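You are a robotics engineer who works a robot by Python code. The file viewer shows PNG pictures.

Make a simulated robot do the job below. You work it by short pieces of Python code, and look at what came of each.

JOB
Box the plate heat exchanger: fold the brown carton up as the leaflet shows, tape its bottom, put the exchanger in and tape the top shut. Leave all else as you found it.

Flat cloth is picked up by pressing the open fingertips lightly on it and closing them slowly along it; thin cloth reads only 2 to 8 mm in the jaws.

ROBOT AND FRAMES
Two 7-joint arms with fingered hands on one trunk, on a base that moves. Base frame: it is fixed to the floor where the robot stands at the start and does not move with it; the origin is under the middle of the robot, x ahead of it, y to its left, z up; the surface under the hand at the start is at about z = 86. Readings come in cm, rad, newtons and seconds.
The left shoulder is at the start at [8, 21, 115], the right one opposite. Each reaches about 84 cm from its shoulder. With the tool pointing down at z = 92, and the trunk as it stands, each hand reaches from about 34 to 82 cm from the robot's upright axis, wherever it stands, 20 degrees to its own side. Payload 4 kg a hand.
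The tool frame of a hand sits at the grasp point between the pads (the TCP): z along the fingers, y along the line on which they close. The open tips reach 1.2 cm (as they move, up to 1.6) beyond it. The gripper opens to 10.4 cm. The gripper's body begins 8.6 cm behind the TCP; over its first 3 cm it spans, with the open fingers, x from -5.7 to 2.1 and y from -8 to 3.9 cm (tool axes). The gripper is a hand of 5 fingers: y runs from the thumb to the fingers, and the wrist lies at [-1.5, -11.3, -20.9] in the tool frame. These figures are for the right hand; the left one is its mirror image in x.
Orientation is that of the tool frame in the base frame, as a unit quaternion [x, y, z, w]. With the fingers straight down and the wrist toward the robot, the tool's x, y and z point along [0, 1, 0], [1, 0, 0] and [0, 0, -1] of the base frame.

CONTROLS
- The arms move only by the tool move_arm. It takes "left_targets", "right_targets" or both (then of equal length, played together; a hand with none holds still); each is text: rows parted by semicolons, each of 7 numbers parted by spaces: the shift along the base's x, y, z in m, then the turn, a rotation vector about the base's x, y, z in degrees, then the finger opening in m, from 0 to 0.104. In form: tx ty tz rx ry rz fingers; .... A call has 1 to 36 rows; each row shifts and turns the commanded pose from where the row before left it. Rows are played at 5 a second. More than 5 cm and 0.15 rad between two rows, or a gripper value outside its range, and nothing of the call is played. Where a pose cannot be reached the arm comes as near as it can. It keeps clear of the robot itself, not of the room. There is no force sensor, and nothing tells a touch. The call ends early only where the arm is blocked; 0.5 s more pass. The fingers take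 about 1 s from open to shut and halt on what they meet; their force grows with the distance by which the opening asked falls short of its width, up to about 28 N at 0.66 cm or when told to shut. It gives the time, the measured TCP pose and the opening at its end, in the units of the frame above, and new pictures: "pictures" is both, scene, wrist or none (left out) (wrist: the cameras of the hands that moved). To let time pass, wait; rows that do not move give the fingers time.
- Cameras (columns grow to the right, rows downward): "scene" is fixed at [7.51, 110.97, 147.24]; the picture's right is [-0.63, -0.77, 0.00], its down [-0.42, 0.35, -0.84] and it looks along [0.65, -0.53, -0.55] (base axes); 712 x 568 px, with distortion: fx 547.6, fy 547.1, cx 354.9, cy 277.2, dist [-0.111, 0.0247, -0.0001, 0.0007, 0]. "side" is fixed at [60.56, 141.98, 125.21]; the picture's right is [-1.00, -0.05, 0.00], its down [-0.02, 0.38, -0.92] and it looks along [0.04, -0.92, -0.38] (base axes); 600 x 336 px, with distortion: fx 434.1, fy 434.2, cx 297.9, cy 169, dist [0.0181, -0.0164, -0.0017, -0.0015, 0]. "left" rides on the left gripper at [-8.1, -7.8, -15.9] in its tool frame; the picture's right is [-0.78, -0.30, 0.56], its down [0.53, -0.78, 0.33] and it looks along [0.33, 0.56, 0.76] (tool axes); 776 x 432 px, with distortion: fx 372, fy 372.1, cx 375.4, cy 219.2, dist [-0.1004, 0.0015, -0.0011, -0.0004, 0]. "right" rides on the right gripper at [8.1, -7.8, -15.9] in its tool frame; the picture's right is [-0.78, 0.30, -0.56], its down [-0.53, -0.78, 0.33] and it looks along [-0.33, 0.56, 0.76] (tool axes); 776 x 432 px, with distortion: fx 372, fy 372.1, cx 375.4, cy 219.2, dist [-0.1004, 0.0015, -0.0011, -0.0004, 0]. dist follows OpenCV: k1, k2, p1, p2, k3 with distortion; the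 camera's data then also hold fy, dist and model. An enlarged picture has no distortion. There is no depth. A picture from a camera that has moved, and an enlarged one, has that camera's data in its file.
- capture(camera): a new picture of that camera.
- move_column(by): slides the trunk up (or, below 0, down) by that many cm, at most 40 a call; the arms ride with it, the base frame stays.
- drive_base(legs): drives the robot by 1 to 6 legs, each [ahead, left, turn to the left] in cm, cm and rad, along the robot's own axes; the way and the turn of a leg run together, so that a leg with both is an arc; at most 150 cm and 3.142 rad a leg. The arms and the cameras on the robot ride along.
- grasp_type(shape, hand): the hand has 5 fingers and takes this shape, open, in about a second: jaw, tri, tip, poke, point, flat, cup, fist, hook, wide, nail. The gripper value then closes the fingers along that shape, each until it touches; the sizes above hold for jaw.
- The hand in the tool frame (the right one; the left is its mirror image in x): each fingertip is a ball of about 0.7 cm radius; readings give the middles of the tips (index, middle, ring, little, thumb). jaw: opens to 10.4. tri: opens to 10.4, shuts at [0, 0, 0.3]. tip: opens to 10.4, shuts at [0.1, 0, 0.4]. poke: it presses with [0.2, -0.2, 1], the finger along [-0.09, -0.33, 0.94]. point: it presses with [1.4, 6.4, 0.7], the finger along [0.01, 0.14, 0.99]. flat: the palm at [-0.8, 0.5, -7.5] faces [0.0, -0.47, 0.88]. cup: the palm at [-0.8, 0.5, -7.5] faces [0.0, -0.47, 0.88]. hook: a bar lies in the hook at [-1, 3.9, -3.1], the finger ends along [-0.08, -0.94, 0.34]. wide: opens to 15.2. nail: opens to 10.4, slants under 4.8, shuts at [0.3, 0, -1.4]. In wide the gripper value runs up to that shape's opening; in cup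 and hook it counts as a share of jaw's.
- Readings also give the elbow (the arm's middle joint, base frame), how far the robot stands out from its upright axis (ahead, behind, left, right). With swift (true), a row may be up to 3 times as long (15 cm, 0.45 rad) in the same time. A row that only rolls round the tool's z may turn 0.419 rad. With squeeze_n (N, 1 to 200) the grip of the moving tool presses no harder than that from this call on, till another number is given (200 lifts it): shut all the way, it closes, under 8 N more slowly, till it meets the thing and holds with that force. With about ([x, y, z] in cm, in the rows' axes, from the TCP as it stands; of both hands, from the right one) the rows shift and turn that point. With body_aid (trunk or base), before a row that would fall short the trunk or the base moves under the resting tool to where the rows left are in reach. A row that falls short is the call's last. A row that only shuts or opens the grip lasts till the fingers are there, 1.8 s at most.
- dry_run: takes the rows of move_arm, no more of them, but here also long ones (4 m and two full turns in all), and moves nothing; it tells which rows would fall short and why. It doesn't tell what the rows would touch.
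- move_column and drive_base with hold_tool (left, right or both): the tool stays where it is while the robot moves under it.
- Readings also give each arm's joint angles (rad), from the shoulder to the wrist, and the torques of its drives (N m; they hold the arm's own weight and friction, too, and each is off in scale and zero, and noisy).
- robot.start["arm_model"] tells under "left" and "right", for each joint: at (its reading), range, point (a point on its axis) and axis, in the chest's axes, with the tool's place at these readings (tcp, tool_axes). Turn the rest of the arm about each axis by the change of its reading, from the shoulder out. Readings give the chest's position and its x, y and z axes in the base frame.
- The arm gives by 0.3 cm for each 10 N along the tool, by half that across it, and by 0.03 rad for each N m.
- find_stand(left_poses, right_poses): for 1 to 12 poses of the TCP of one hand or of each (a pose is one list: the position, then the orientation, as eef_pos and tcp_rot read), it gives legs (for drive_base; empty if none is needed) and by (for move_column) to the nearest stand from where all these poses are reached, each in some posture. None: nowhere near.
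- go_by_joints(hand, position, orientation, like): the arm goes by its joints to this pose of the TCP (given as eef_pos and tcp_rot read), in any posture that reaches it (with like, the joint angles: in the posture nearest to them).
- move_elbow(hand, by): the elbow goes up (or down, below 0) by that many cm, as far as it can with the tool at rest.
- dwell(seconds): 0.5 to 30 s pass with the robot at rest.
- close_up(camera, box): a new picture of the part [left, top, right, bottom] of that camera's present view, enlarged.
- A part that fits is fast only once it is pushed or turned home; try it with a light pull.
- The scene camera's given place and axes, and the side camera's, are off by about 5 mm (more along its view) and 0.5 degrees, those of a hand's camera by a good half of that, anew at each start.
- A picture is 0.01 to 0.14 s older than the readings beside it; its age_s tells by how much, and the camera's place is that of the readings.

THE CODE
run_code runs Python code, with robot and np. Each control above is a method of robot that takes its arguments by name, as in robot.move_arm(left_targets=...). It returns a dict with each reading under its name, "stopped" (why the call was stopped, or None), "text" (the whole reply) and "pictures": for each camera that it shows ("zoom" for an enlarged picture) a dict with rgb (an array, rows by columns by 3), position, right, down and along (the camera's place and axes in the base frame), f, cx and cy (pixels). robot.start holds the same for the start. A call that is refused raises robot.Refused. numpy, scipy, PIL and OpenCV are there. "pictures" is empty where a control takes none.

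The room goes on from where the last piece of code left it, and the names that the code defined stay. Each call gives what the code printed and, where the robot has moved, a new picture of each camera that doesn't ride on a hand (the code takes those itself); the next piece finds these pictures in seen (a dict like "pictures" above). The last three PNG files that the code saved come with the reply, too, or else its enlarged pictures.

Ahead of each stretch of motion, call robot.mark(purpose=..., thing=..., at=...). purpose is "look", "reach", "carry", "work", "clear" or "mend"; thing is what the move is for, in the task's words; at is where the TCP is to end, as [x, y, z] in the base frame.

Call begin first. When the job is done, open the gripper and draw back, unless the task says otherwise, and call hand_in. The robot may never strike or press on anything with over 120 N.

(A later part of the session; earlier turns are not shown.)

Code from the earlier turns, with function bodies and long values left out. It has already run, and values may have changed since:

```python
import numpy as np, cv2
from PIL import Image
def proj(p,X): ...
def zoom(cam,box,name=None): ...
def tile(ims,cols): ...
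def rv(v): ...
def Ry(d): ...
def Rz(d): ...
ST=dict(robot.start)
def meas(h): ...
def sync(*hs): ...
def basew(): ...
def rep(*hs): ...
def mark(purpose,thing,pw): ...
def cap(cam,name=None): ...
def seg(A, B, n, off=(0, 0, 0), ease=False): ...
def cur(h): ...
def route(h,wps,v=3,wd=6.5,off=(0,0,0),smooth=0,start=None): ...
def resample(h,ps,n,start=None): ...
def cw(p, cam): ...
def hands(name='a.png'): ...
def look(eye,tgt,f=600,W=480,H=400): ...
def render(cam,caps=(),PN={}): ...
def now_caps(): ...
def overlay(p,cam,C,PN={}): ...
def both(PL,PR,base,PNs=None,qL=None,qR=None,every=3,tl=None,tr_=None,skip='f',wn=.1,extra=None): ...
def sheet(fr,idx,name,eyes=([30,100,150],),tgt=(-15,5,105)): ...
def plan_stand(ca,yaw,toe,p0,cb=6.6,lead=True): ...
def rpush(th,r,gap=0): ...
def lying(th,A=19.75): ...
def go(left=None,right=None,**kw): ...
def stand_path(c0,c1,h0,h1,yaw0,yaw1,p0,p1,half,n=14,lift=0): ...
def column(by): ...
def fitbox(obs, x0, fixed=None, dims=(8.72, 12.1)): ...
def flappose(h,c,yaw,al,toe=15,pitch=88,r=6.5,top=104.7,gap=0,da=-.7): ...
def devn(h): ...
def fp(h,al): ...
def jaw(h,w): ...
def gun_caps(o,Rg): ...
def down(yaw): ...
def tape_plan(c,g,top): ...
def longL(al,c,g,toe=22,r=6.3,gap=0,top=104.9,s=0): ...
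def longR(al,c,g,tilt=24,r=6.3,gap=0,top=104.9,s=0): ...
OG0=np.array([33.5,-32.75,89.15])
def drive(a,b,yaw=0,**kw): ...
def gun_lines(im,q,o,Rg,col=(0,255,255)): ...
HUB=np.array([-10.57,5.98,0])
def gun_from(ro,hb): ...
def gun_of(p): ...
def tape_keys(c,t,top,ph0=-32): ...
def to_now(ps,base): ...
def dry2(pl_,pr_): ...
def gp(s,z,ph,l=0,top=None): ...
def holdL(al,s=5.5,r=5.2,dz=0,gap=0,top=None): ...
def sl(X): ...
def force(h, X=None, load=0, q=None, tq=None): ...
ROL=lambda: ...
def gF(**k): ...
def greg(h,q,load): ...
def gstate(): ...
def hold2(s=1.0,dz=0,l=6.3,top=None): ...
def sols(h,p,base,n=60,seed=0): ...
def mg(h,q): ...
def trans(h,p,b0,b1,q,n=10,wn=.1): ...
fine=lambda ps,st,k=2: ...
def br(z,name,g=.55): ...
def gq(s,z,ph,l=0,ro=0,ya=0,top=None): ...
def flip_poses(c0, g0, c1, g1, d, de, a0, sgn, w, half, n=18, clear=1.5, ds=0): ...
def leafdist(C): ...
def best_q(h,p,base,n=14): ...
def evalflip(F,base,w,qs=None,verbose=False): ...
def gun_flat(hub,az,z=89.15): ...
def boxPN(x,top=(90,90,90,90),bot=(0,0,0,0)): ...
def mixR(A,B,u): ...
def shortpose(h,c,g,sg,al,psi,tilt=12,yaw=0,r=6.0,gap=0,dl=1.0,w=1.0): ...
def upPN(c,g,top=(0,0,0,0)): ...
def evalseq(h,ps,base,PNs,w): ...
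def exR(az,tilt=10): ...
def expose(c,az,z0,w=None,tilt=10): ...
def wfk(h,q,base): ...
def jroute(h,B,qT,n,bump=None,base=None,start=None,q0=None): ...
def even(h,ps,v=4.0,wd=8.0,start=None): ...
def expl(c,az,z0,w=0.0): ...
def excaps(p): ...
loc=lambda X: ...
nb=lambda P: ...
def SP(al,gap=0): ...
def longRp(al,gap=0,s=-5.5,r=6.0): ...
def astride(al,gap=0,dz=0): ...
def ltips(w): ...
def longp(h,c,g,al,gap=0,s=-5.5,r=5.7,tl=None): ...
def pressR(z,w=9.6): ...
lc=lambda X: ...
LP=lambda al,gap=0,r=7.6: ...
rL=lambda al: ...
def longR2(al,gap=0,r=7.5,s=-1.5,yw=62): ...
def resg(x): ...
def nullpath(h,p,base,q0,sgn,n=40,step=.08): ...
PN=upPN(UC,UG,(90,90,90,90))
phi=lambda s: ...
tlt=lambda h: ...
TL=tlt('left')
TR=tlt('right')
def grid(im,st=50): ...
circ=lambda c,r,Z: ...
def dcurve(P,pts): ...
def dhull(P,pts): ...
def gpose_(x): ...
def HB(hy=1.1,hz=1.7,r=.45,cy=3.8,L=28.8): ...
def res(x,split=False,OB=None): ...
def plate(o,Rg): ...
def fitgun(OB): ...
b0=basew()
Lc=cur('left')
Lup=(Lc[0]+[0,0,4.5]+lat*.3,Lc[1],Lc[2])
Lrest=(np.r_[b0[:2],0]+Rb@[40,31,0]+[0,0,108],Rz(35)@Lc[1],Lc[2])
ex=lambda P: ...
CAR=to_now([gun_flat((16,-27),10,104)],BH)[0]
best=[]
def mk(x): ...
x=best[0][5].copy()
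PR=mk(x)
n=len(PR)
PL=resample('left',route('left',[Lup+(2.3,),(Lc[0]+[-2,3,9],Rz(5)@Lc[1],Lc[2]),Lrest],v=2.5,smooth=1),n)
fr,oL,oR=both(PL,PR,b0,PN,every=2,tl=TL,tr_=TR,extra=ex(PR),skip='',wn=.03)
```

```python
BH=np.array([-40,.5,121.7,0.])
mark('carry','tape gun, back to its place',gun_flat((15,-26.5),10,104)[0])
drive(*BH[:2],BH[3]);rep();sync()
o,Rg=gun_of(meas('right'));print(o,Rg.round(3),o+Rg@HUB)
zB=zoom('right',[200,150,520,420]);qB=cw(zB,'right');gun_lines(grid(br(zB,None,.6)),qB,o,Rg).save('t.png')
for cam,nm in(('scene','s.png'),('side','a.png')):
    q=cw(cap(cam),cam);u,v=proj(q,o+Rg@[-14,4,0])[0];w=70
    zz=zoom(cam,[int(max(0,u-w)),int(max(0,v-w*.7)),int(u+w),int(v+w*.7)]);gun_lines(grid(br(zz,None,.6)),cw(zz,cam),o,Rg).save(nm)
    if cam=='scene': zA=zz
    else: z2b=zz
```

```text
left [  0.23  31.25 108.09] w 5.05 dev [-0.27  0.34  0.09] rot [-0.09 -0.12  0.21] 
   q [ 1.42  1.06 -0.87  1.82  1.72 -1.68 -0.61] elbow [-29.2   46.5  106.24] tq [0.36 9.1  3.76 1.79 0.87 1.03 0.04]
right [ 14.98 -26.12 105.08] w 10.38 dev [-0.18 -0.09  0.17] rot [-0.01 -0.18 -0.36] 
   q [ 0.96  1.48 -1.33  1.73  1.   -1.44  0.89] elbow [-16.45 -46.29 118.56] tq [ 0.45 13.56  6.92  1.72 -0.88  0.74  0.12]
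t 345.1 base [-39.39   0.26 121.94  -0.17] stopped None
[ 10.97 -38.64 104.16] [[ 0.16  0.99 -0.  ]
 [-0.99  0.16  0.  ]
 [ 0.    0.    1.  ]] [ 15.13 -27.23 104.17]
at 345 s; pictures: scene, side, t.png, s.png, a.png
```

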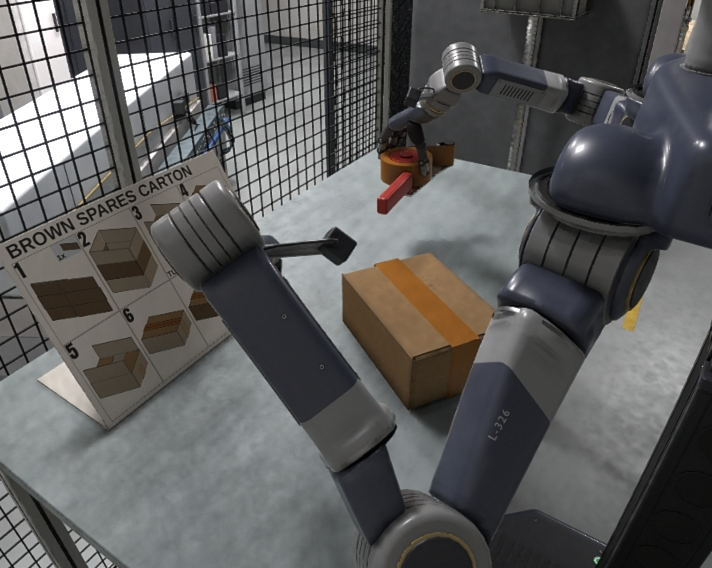

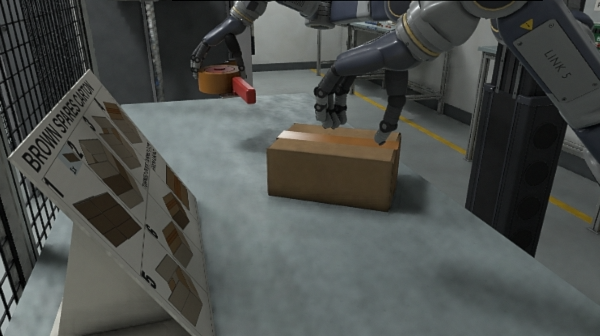

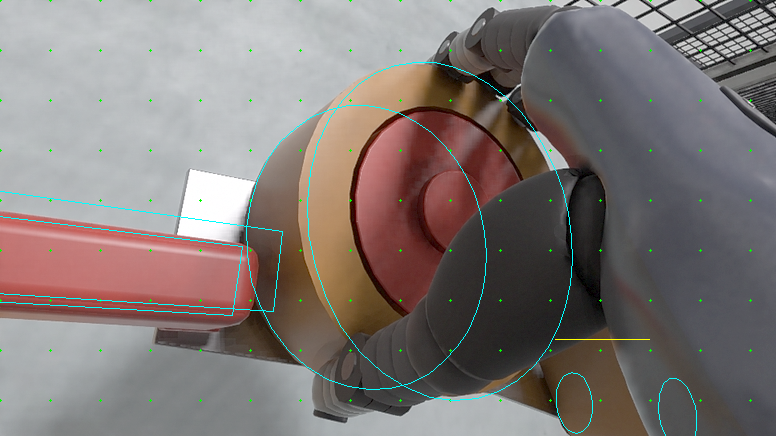

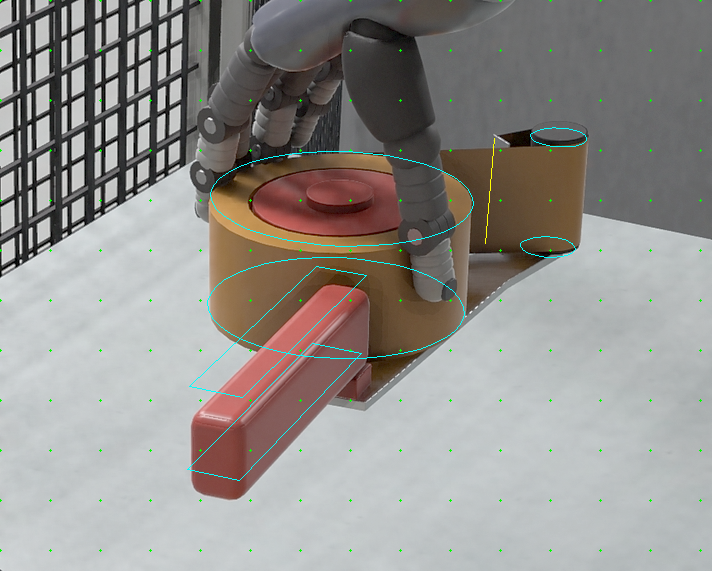

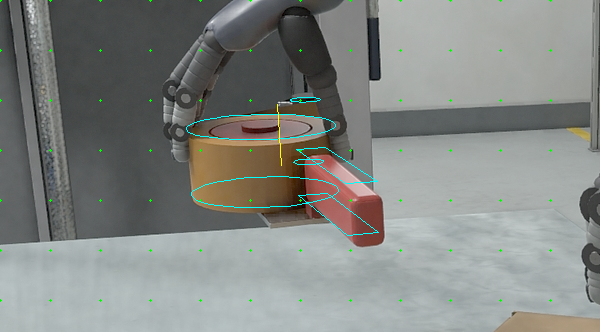

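```python
def gf(hub,az,z,tilt=1.5):
    p=gun_flat(hub,az,z);ax=np.array([np.cos(np.radians(az)),np.sin(np.radians(az)),0]);D=rv(ax*tilt);c=np.array([hub[0],hub[1],z]);return (c+D@(p[0]-c),D@p[1],0.0)
H0=(36.7,-21.1)
P=route('right',[gf((29,-23.5),12.5,98),gf((35.6,-21.4),13.7,92.8),gf(H0,13.7,91.0)+(1.5,),gf(H0,13.7,90.1)+(.6,)],v=3.2,smooth=1)
print('handle tip z',[ (gun_of(p)[0]+gun_of(p)[1]@[-29.7,3.4,0]).round(1) for p in P[-1:]])
fr,oL,oR=both([cur('left')]*len(P),P,basew(),PN,every=3,tl=TL,tr_=TR,extra=ex(P),skip='',wn=.03);print([leafdist([c for c in f[0] if c[3] in 'grP']) for f in fr[::3]])
t=dry2(None,P+[gf(H0,13.7,89.2)]);print(t)
if 'every row is in reach' in t:
    mark('carry','tape gun, back to its place',gf(H0,13.7,89.3)[0]);go(None,P);rep('right');print(force('right',None,1))
    o,Rg=gun_of(meas('right'));print(o,o+Rg@HUB)
    for cam,nm in(('scene','s.png'),('side','a.png')):
        q=cw(cap(cam),cam);u,v=proj(q,o+Rg@[-14,4,0])[0];w=55
        zz=zoom(cam,[int(max(0,u-w)),int(max(0,v-w*.7)),int(u+w),int(v+w*.7)]);gun_lines(br(zz,None,.6).copy(),cw(zz,cam),o,Rg).save(nm)
```

```text
handle tip z [array([29.7, -3.1, 90.6])]
0 L 0.33(j6) R 0.62(j6) LR (31.6, 'uu') body (22.1, 'cb') tab (13.6, 'P') boxL [('w1', (19.6, 'f'))] boxR [('w2', (11.5, 'g'))]
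3 L 0.35(j6) R 0.74(j2) LR (31.6, 'uu') body (22.1, 'cb') tab (9.8, 'P') boxL [('w1', (19.6, 'f'))] boxR [('w2', (15.7, 'g'))]
6 L 0.36(j6) R 0.73(j4) LR (31.6, 'uu') body (22.1, 'cb') tab (5.0, 'P') boxL [('w1', (19.6, 'f'))] boxR [('w1', (20.1, 'g'))]
9 L 0.38(j6) R 0.40(j4) LR (31.6, 'uu') body (22.1, 'cb') tab (1.6, 'P') boxL [('w1', (19.6, 'f'))] boxR [('w0', (20.3, 'a'))]
11 L 0.38(j6) R 0.36(j4) LR (31.6, 'uu') body (22.1, 'cb') tab (0.6, 'P') boxL [('w1', (19.6, 'f'))] boxR [('w0', (19.6, 'a'))]
[(19.6, 'g'), (12.3, 'g'), (7.9, 'g'), (8.2, 'g')]
every row is in reach
right [ 36.51 -20.02  91.1 ] w 10.38 dev [0.03 0.01 0.06] rot [0.02 0.23 0.05] 
   q [ 0.2   1.35 -1.3   0.43  1.   -0.89  0.4 ] elbow [ -3.67 -28.74 114.33] tq [-0.24 20.22  2.74  3.18 -0.21  1.17  0.05]
t 348.3 base [-39.48   0.28 122.05  -0.17] stopped None
[-0.16  0.02  1.02]
[ 33.43 -32.77  89.89] [ 36.73 -21.08  90.16]
at 348 s; pictures: scene, side, s.png, a.png
```

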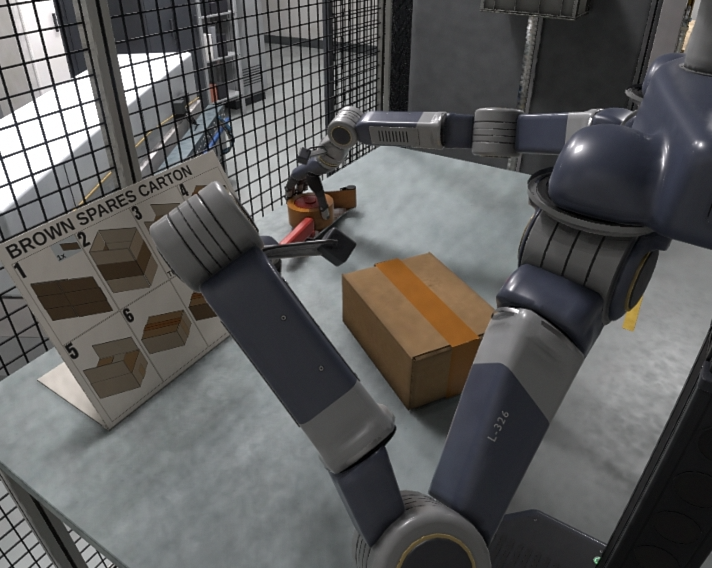

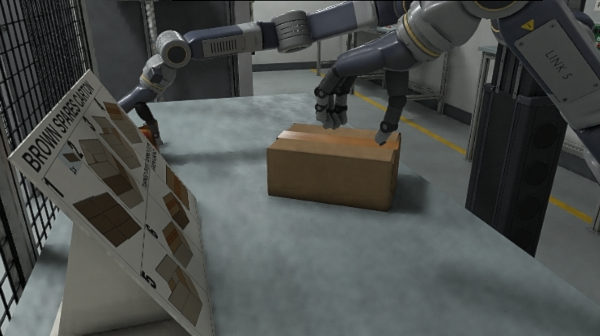

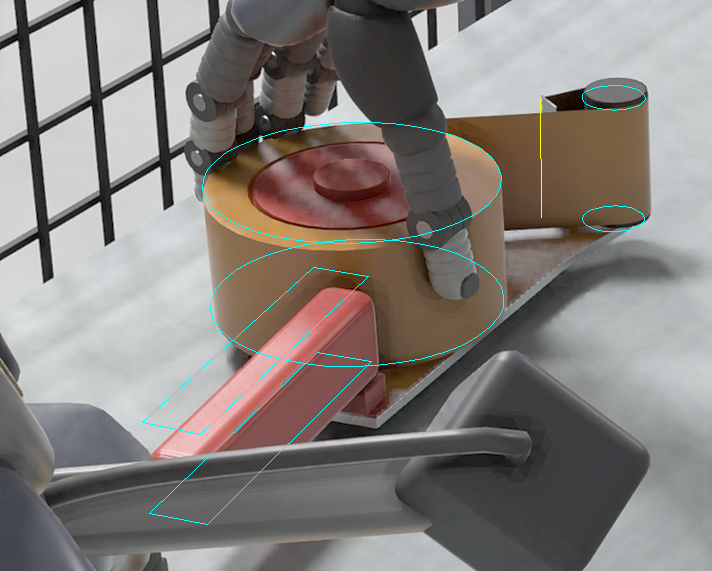

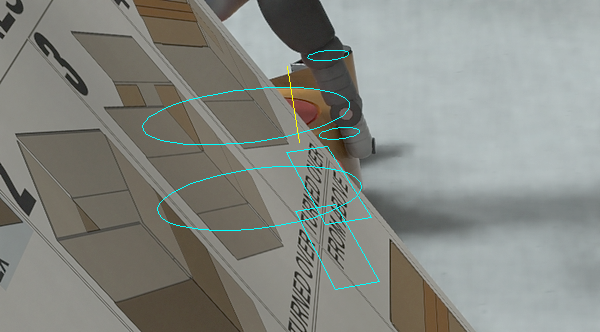

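```python
P=[gf(H0,13.7,z_,1.2) for z_ in(89.75,89.45,89.15)]
go(None,P);rep('right');print(force('right',None,1))
o,Rg=gun_of(meas('right'));print(o,o+Rg@HUB)
q=cw(cap('scene'),'scene');u,v=proj(q,o+Rg@[-14,4,0])[0];w=55
zz=zoom('scene',[int(max(0,u-w)),int(max(0,v-w*.7)),int(u+w),int(v+w*.7)]);gun_lines(br(zz,None,.6).copy(),cw(zz,'scene'),o,Rg).save('s.png')
```

```text
right [ 36.4  -20.17  90.23] w 10.36 dev [-0.08 -0.15  0.15] rot [ 0.   -0.05  0.05] 
   q [ 0.2   1.33 -1.31  0.42  0.99 -0.87  0.41] elbow [ -3.69 -28.68 114.15] tq [-0.01 19.25  2.7   2.25 -0.27  1.01 -0.04]
t 349.7 base [-39.52   0.3  122.05  -0.17] stopped None
[-0.51  0.69  2.78]
[ 33.33 -32.93  89.08] [ 36.63 -21.25  89.3 ]
at 350 s; pictures: scene, side, s.png
```

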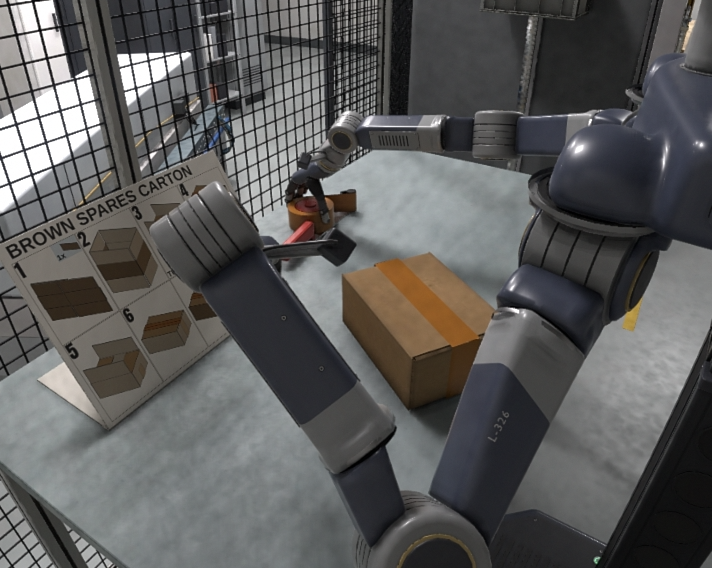

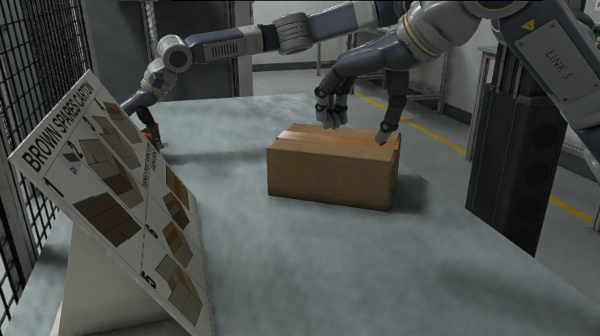

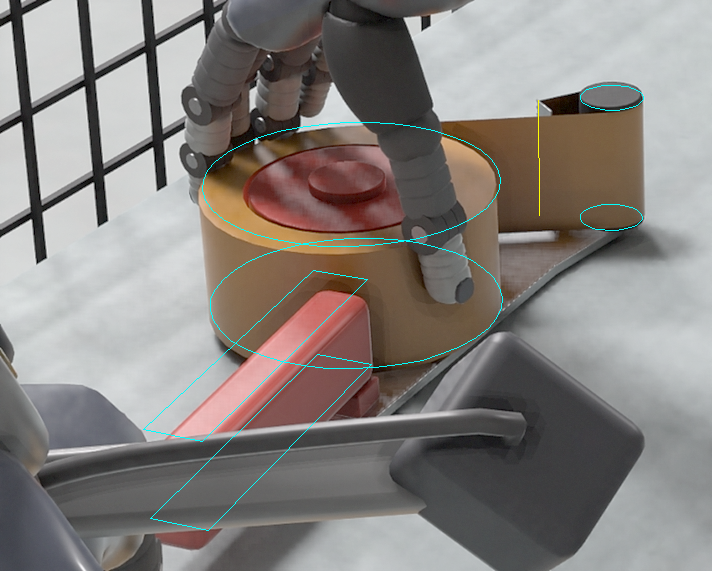

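```python
A=gf(H0,13.7,88.95,1.0);Op=(A[0],A[1],13.5)
REST=(np.array([6.,-32,108]),Rz(-3)@A[1],13.5)
mark('clear','tape gun',REST[0])
go(None,[A,Op]);print(ST['right_width'])
P=route('right',[(A[0]+[-.3,0,3],A[1],13.5,1.5),(A[0]+[-1.2,-.2,8],A[1],13.5,2.6),(A[0]+[-10,-4,14],A[1],13.5),REST],v=4,smooth=1)
Lc=cur('left');PL=seg(Lc,(Lc[0],Lc[1],11.0),len(P))
t=dry2(PL,P);print(t)
if 'every row is in reach' in t: go(PL,P);rep()
og=np.array(OG0);Rg0=gun_of(gun_flat((36.8,-21.05),13.7))[1]
zz=zoom('scene',[255,170,385,280]);gun_lines(br(zz,None,.6).copy(),cw(zz,'scene'),og,Rg0).save('s.png')
hands('a.png');br(zoom('side',[255,110,415,220]),'t.png',.7)
```

```text
13.62
every row is in reach
left [  0.4   31.32 107.98] w 10.95 dev [ 0.17  0.07 -0.11] rot [0. 0. 0.] 
   q [ 1.42  1.07 -0.87  1.82  1.72 -1.68 -0.61] elbow [-29.31  46.71 106.04] tq [0.37 8.47 3.54 2.25 0.84 1.11 0.01]
right [  6.16 -31.9  107.9 ] w 13.54 dev [ 0.16  0.1  -0.1 ] rot [0.26 0.05 0.21] 
   q [ 1.31  1.48 -1.2   1.98  1.19 -1.5   0.73] elbow [-25.87 -50.06 118.29] tq [-0.27 11.18  4.81 -0.62 -0.38  0.55  0.01]
t 354.8 base [-39.63   0.18 121.68  -0.17] stopped None
at 355 s; pictures: scene, side, s.png, a.png, t.png
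```

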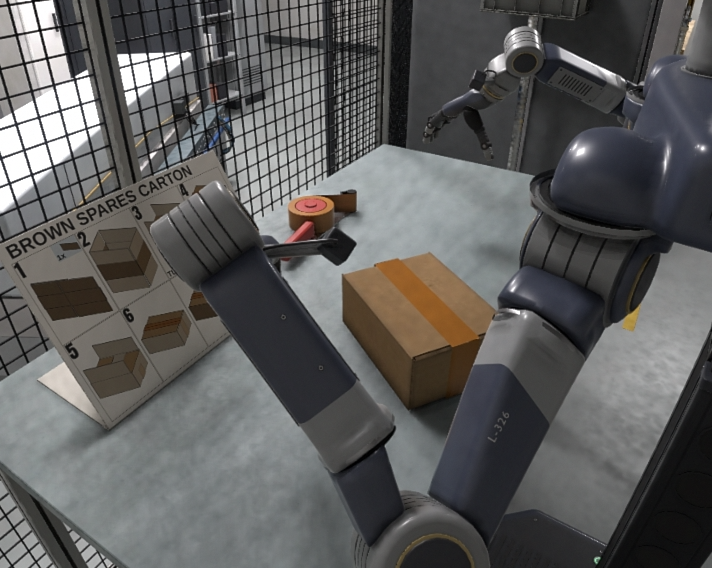

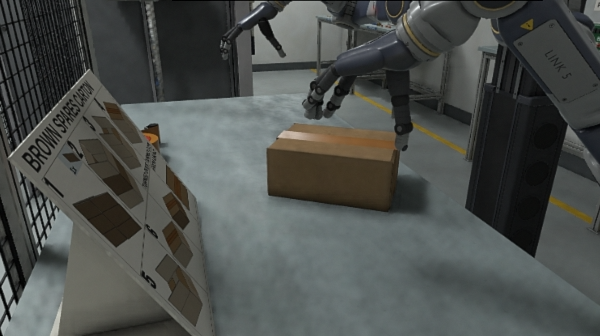

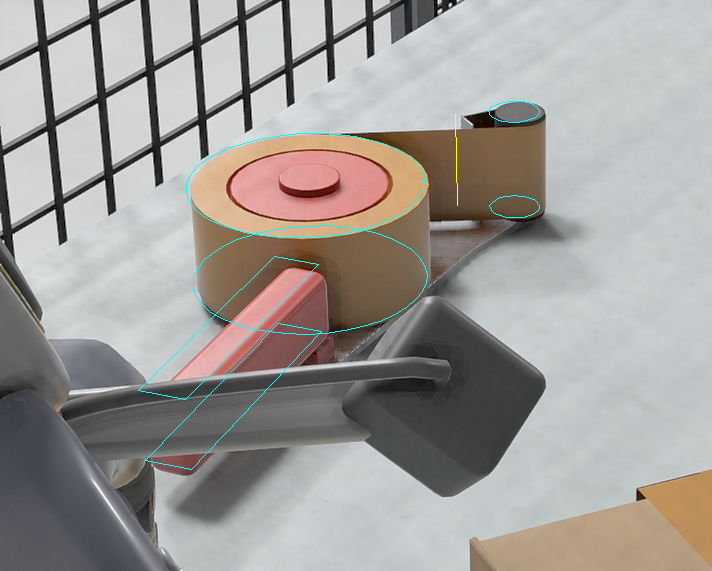

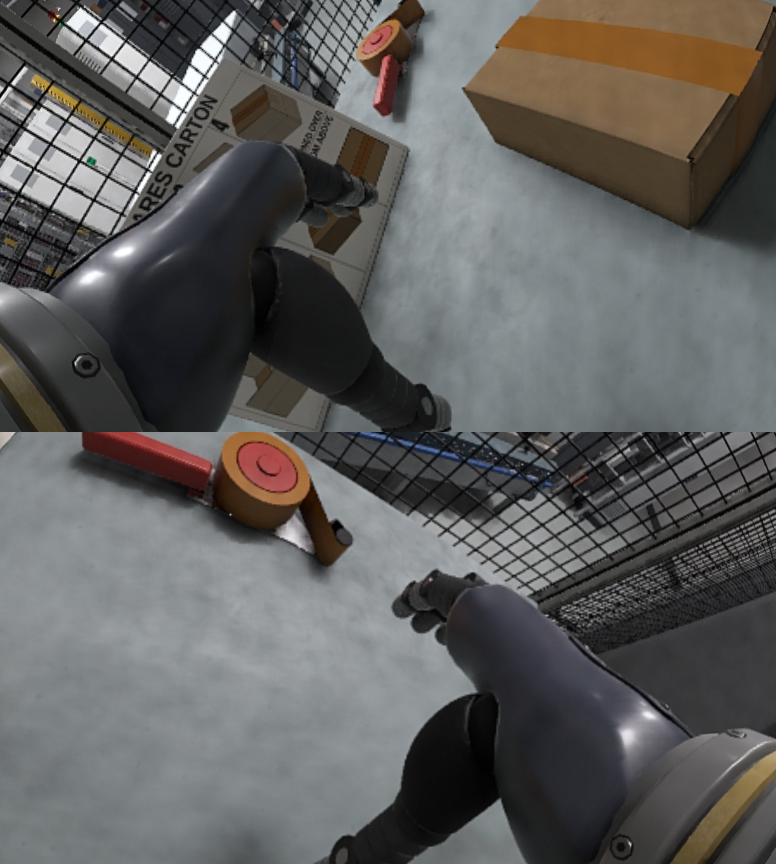

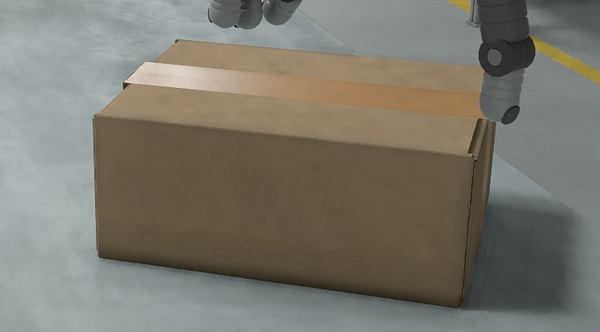

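```python
s0=robot.start['pictures'];print(s0.keys())
a=Image.fromarray(s0['scene']['rgb']);b=Image.fromarray(cap('scene')['rgb']);tile([a,b],2).save('s.png')
if 'side' in s0: tile([Image.fromarray(s0['side']['rgb']),Image.fromarray(cap('side')['rgb'])],1).save('t.png')
br(zoom('left',[450,0,776,240]),'a.png',.7)
```

```text
dict_keys(['scene', 'right', 'left', 'side'])
at 355 s; pictures: s.png, t.png, a.png
```

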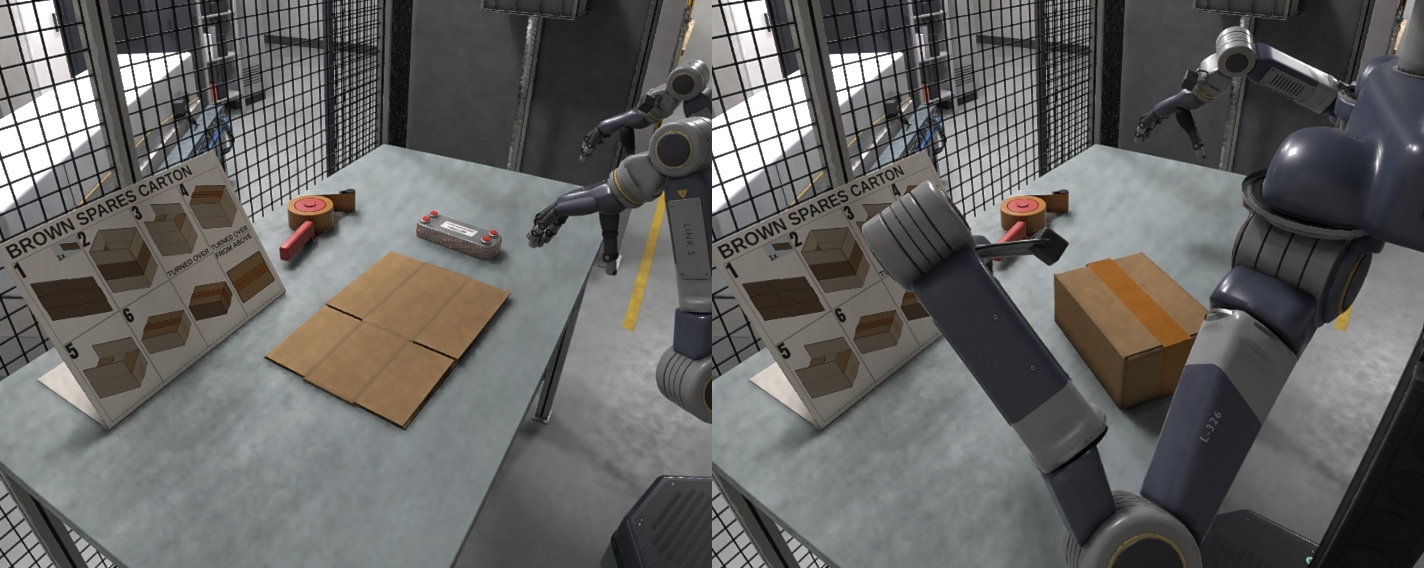

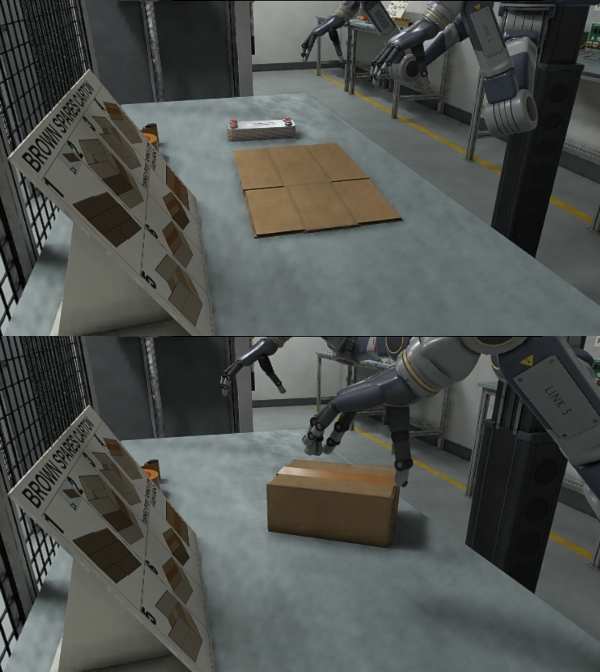

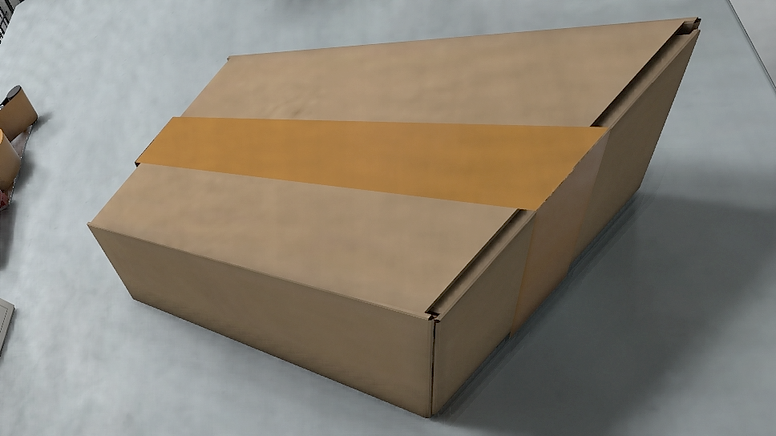

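Request:
hand_in()

```text
Handed in.
```

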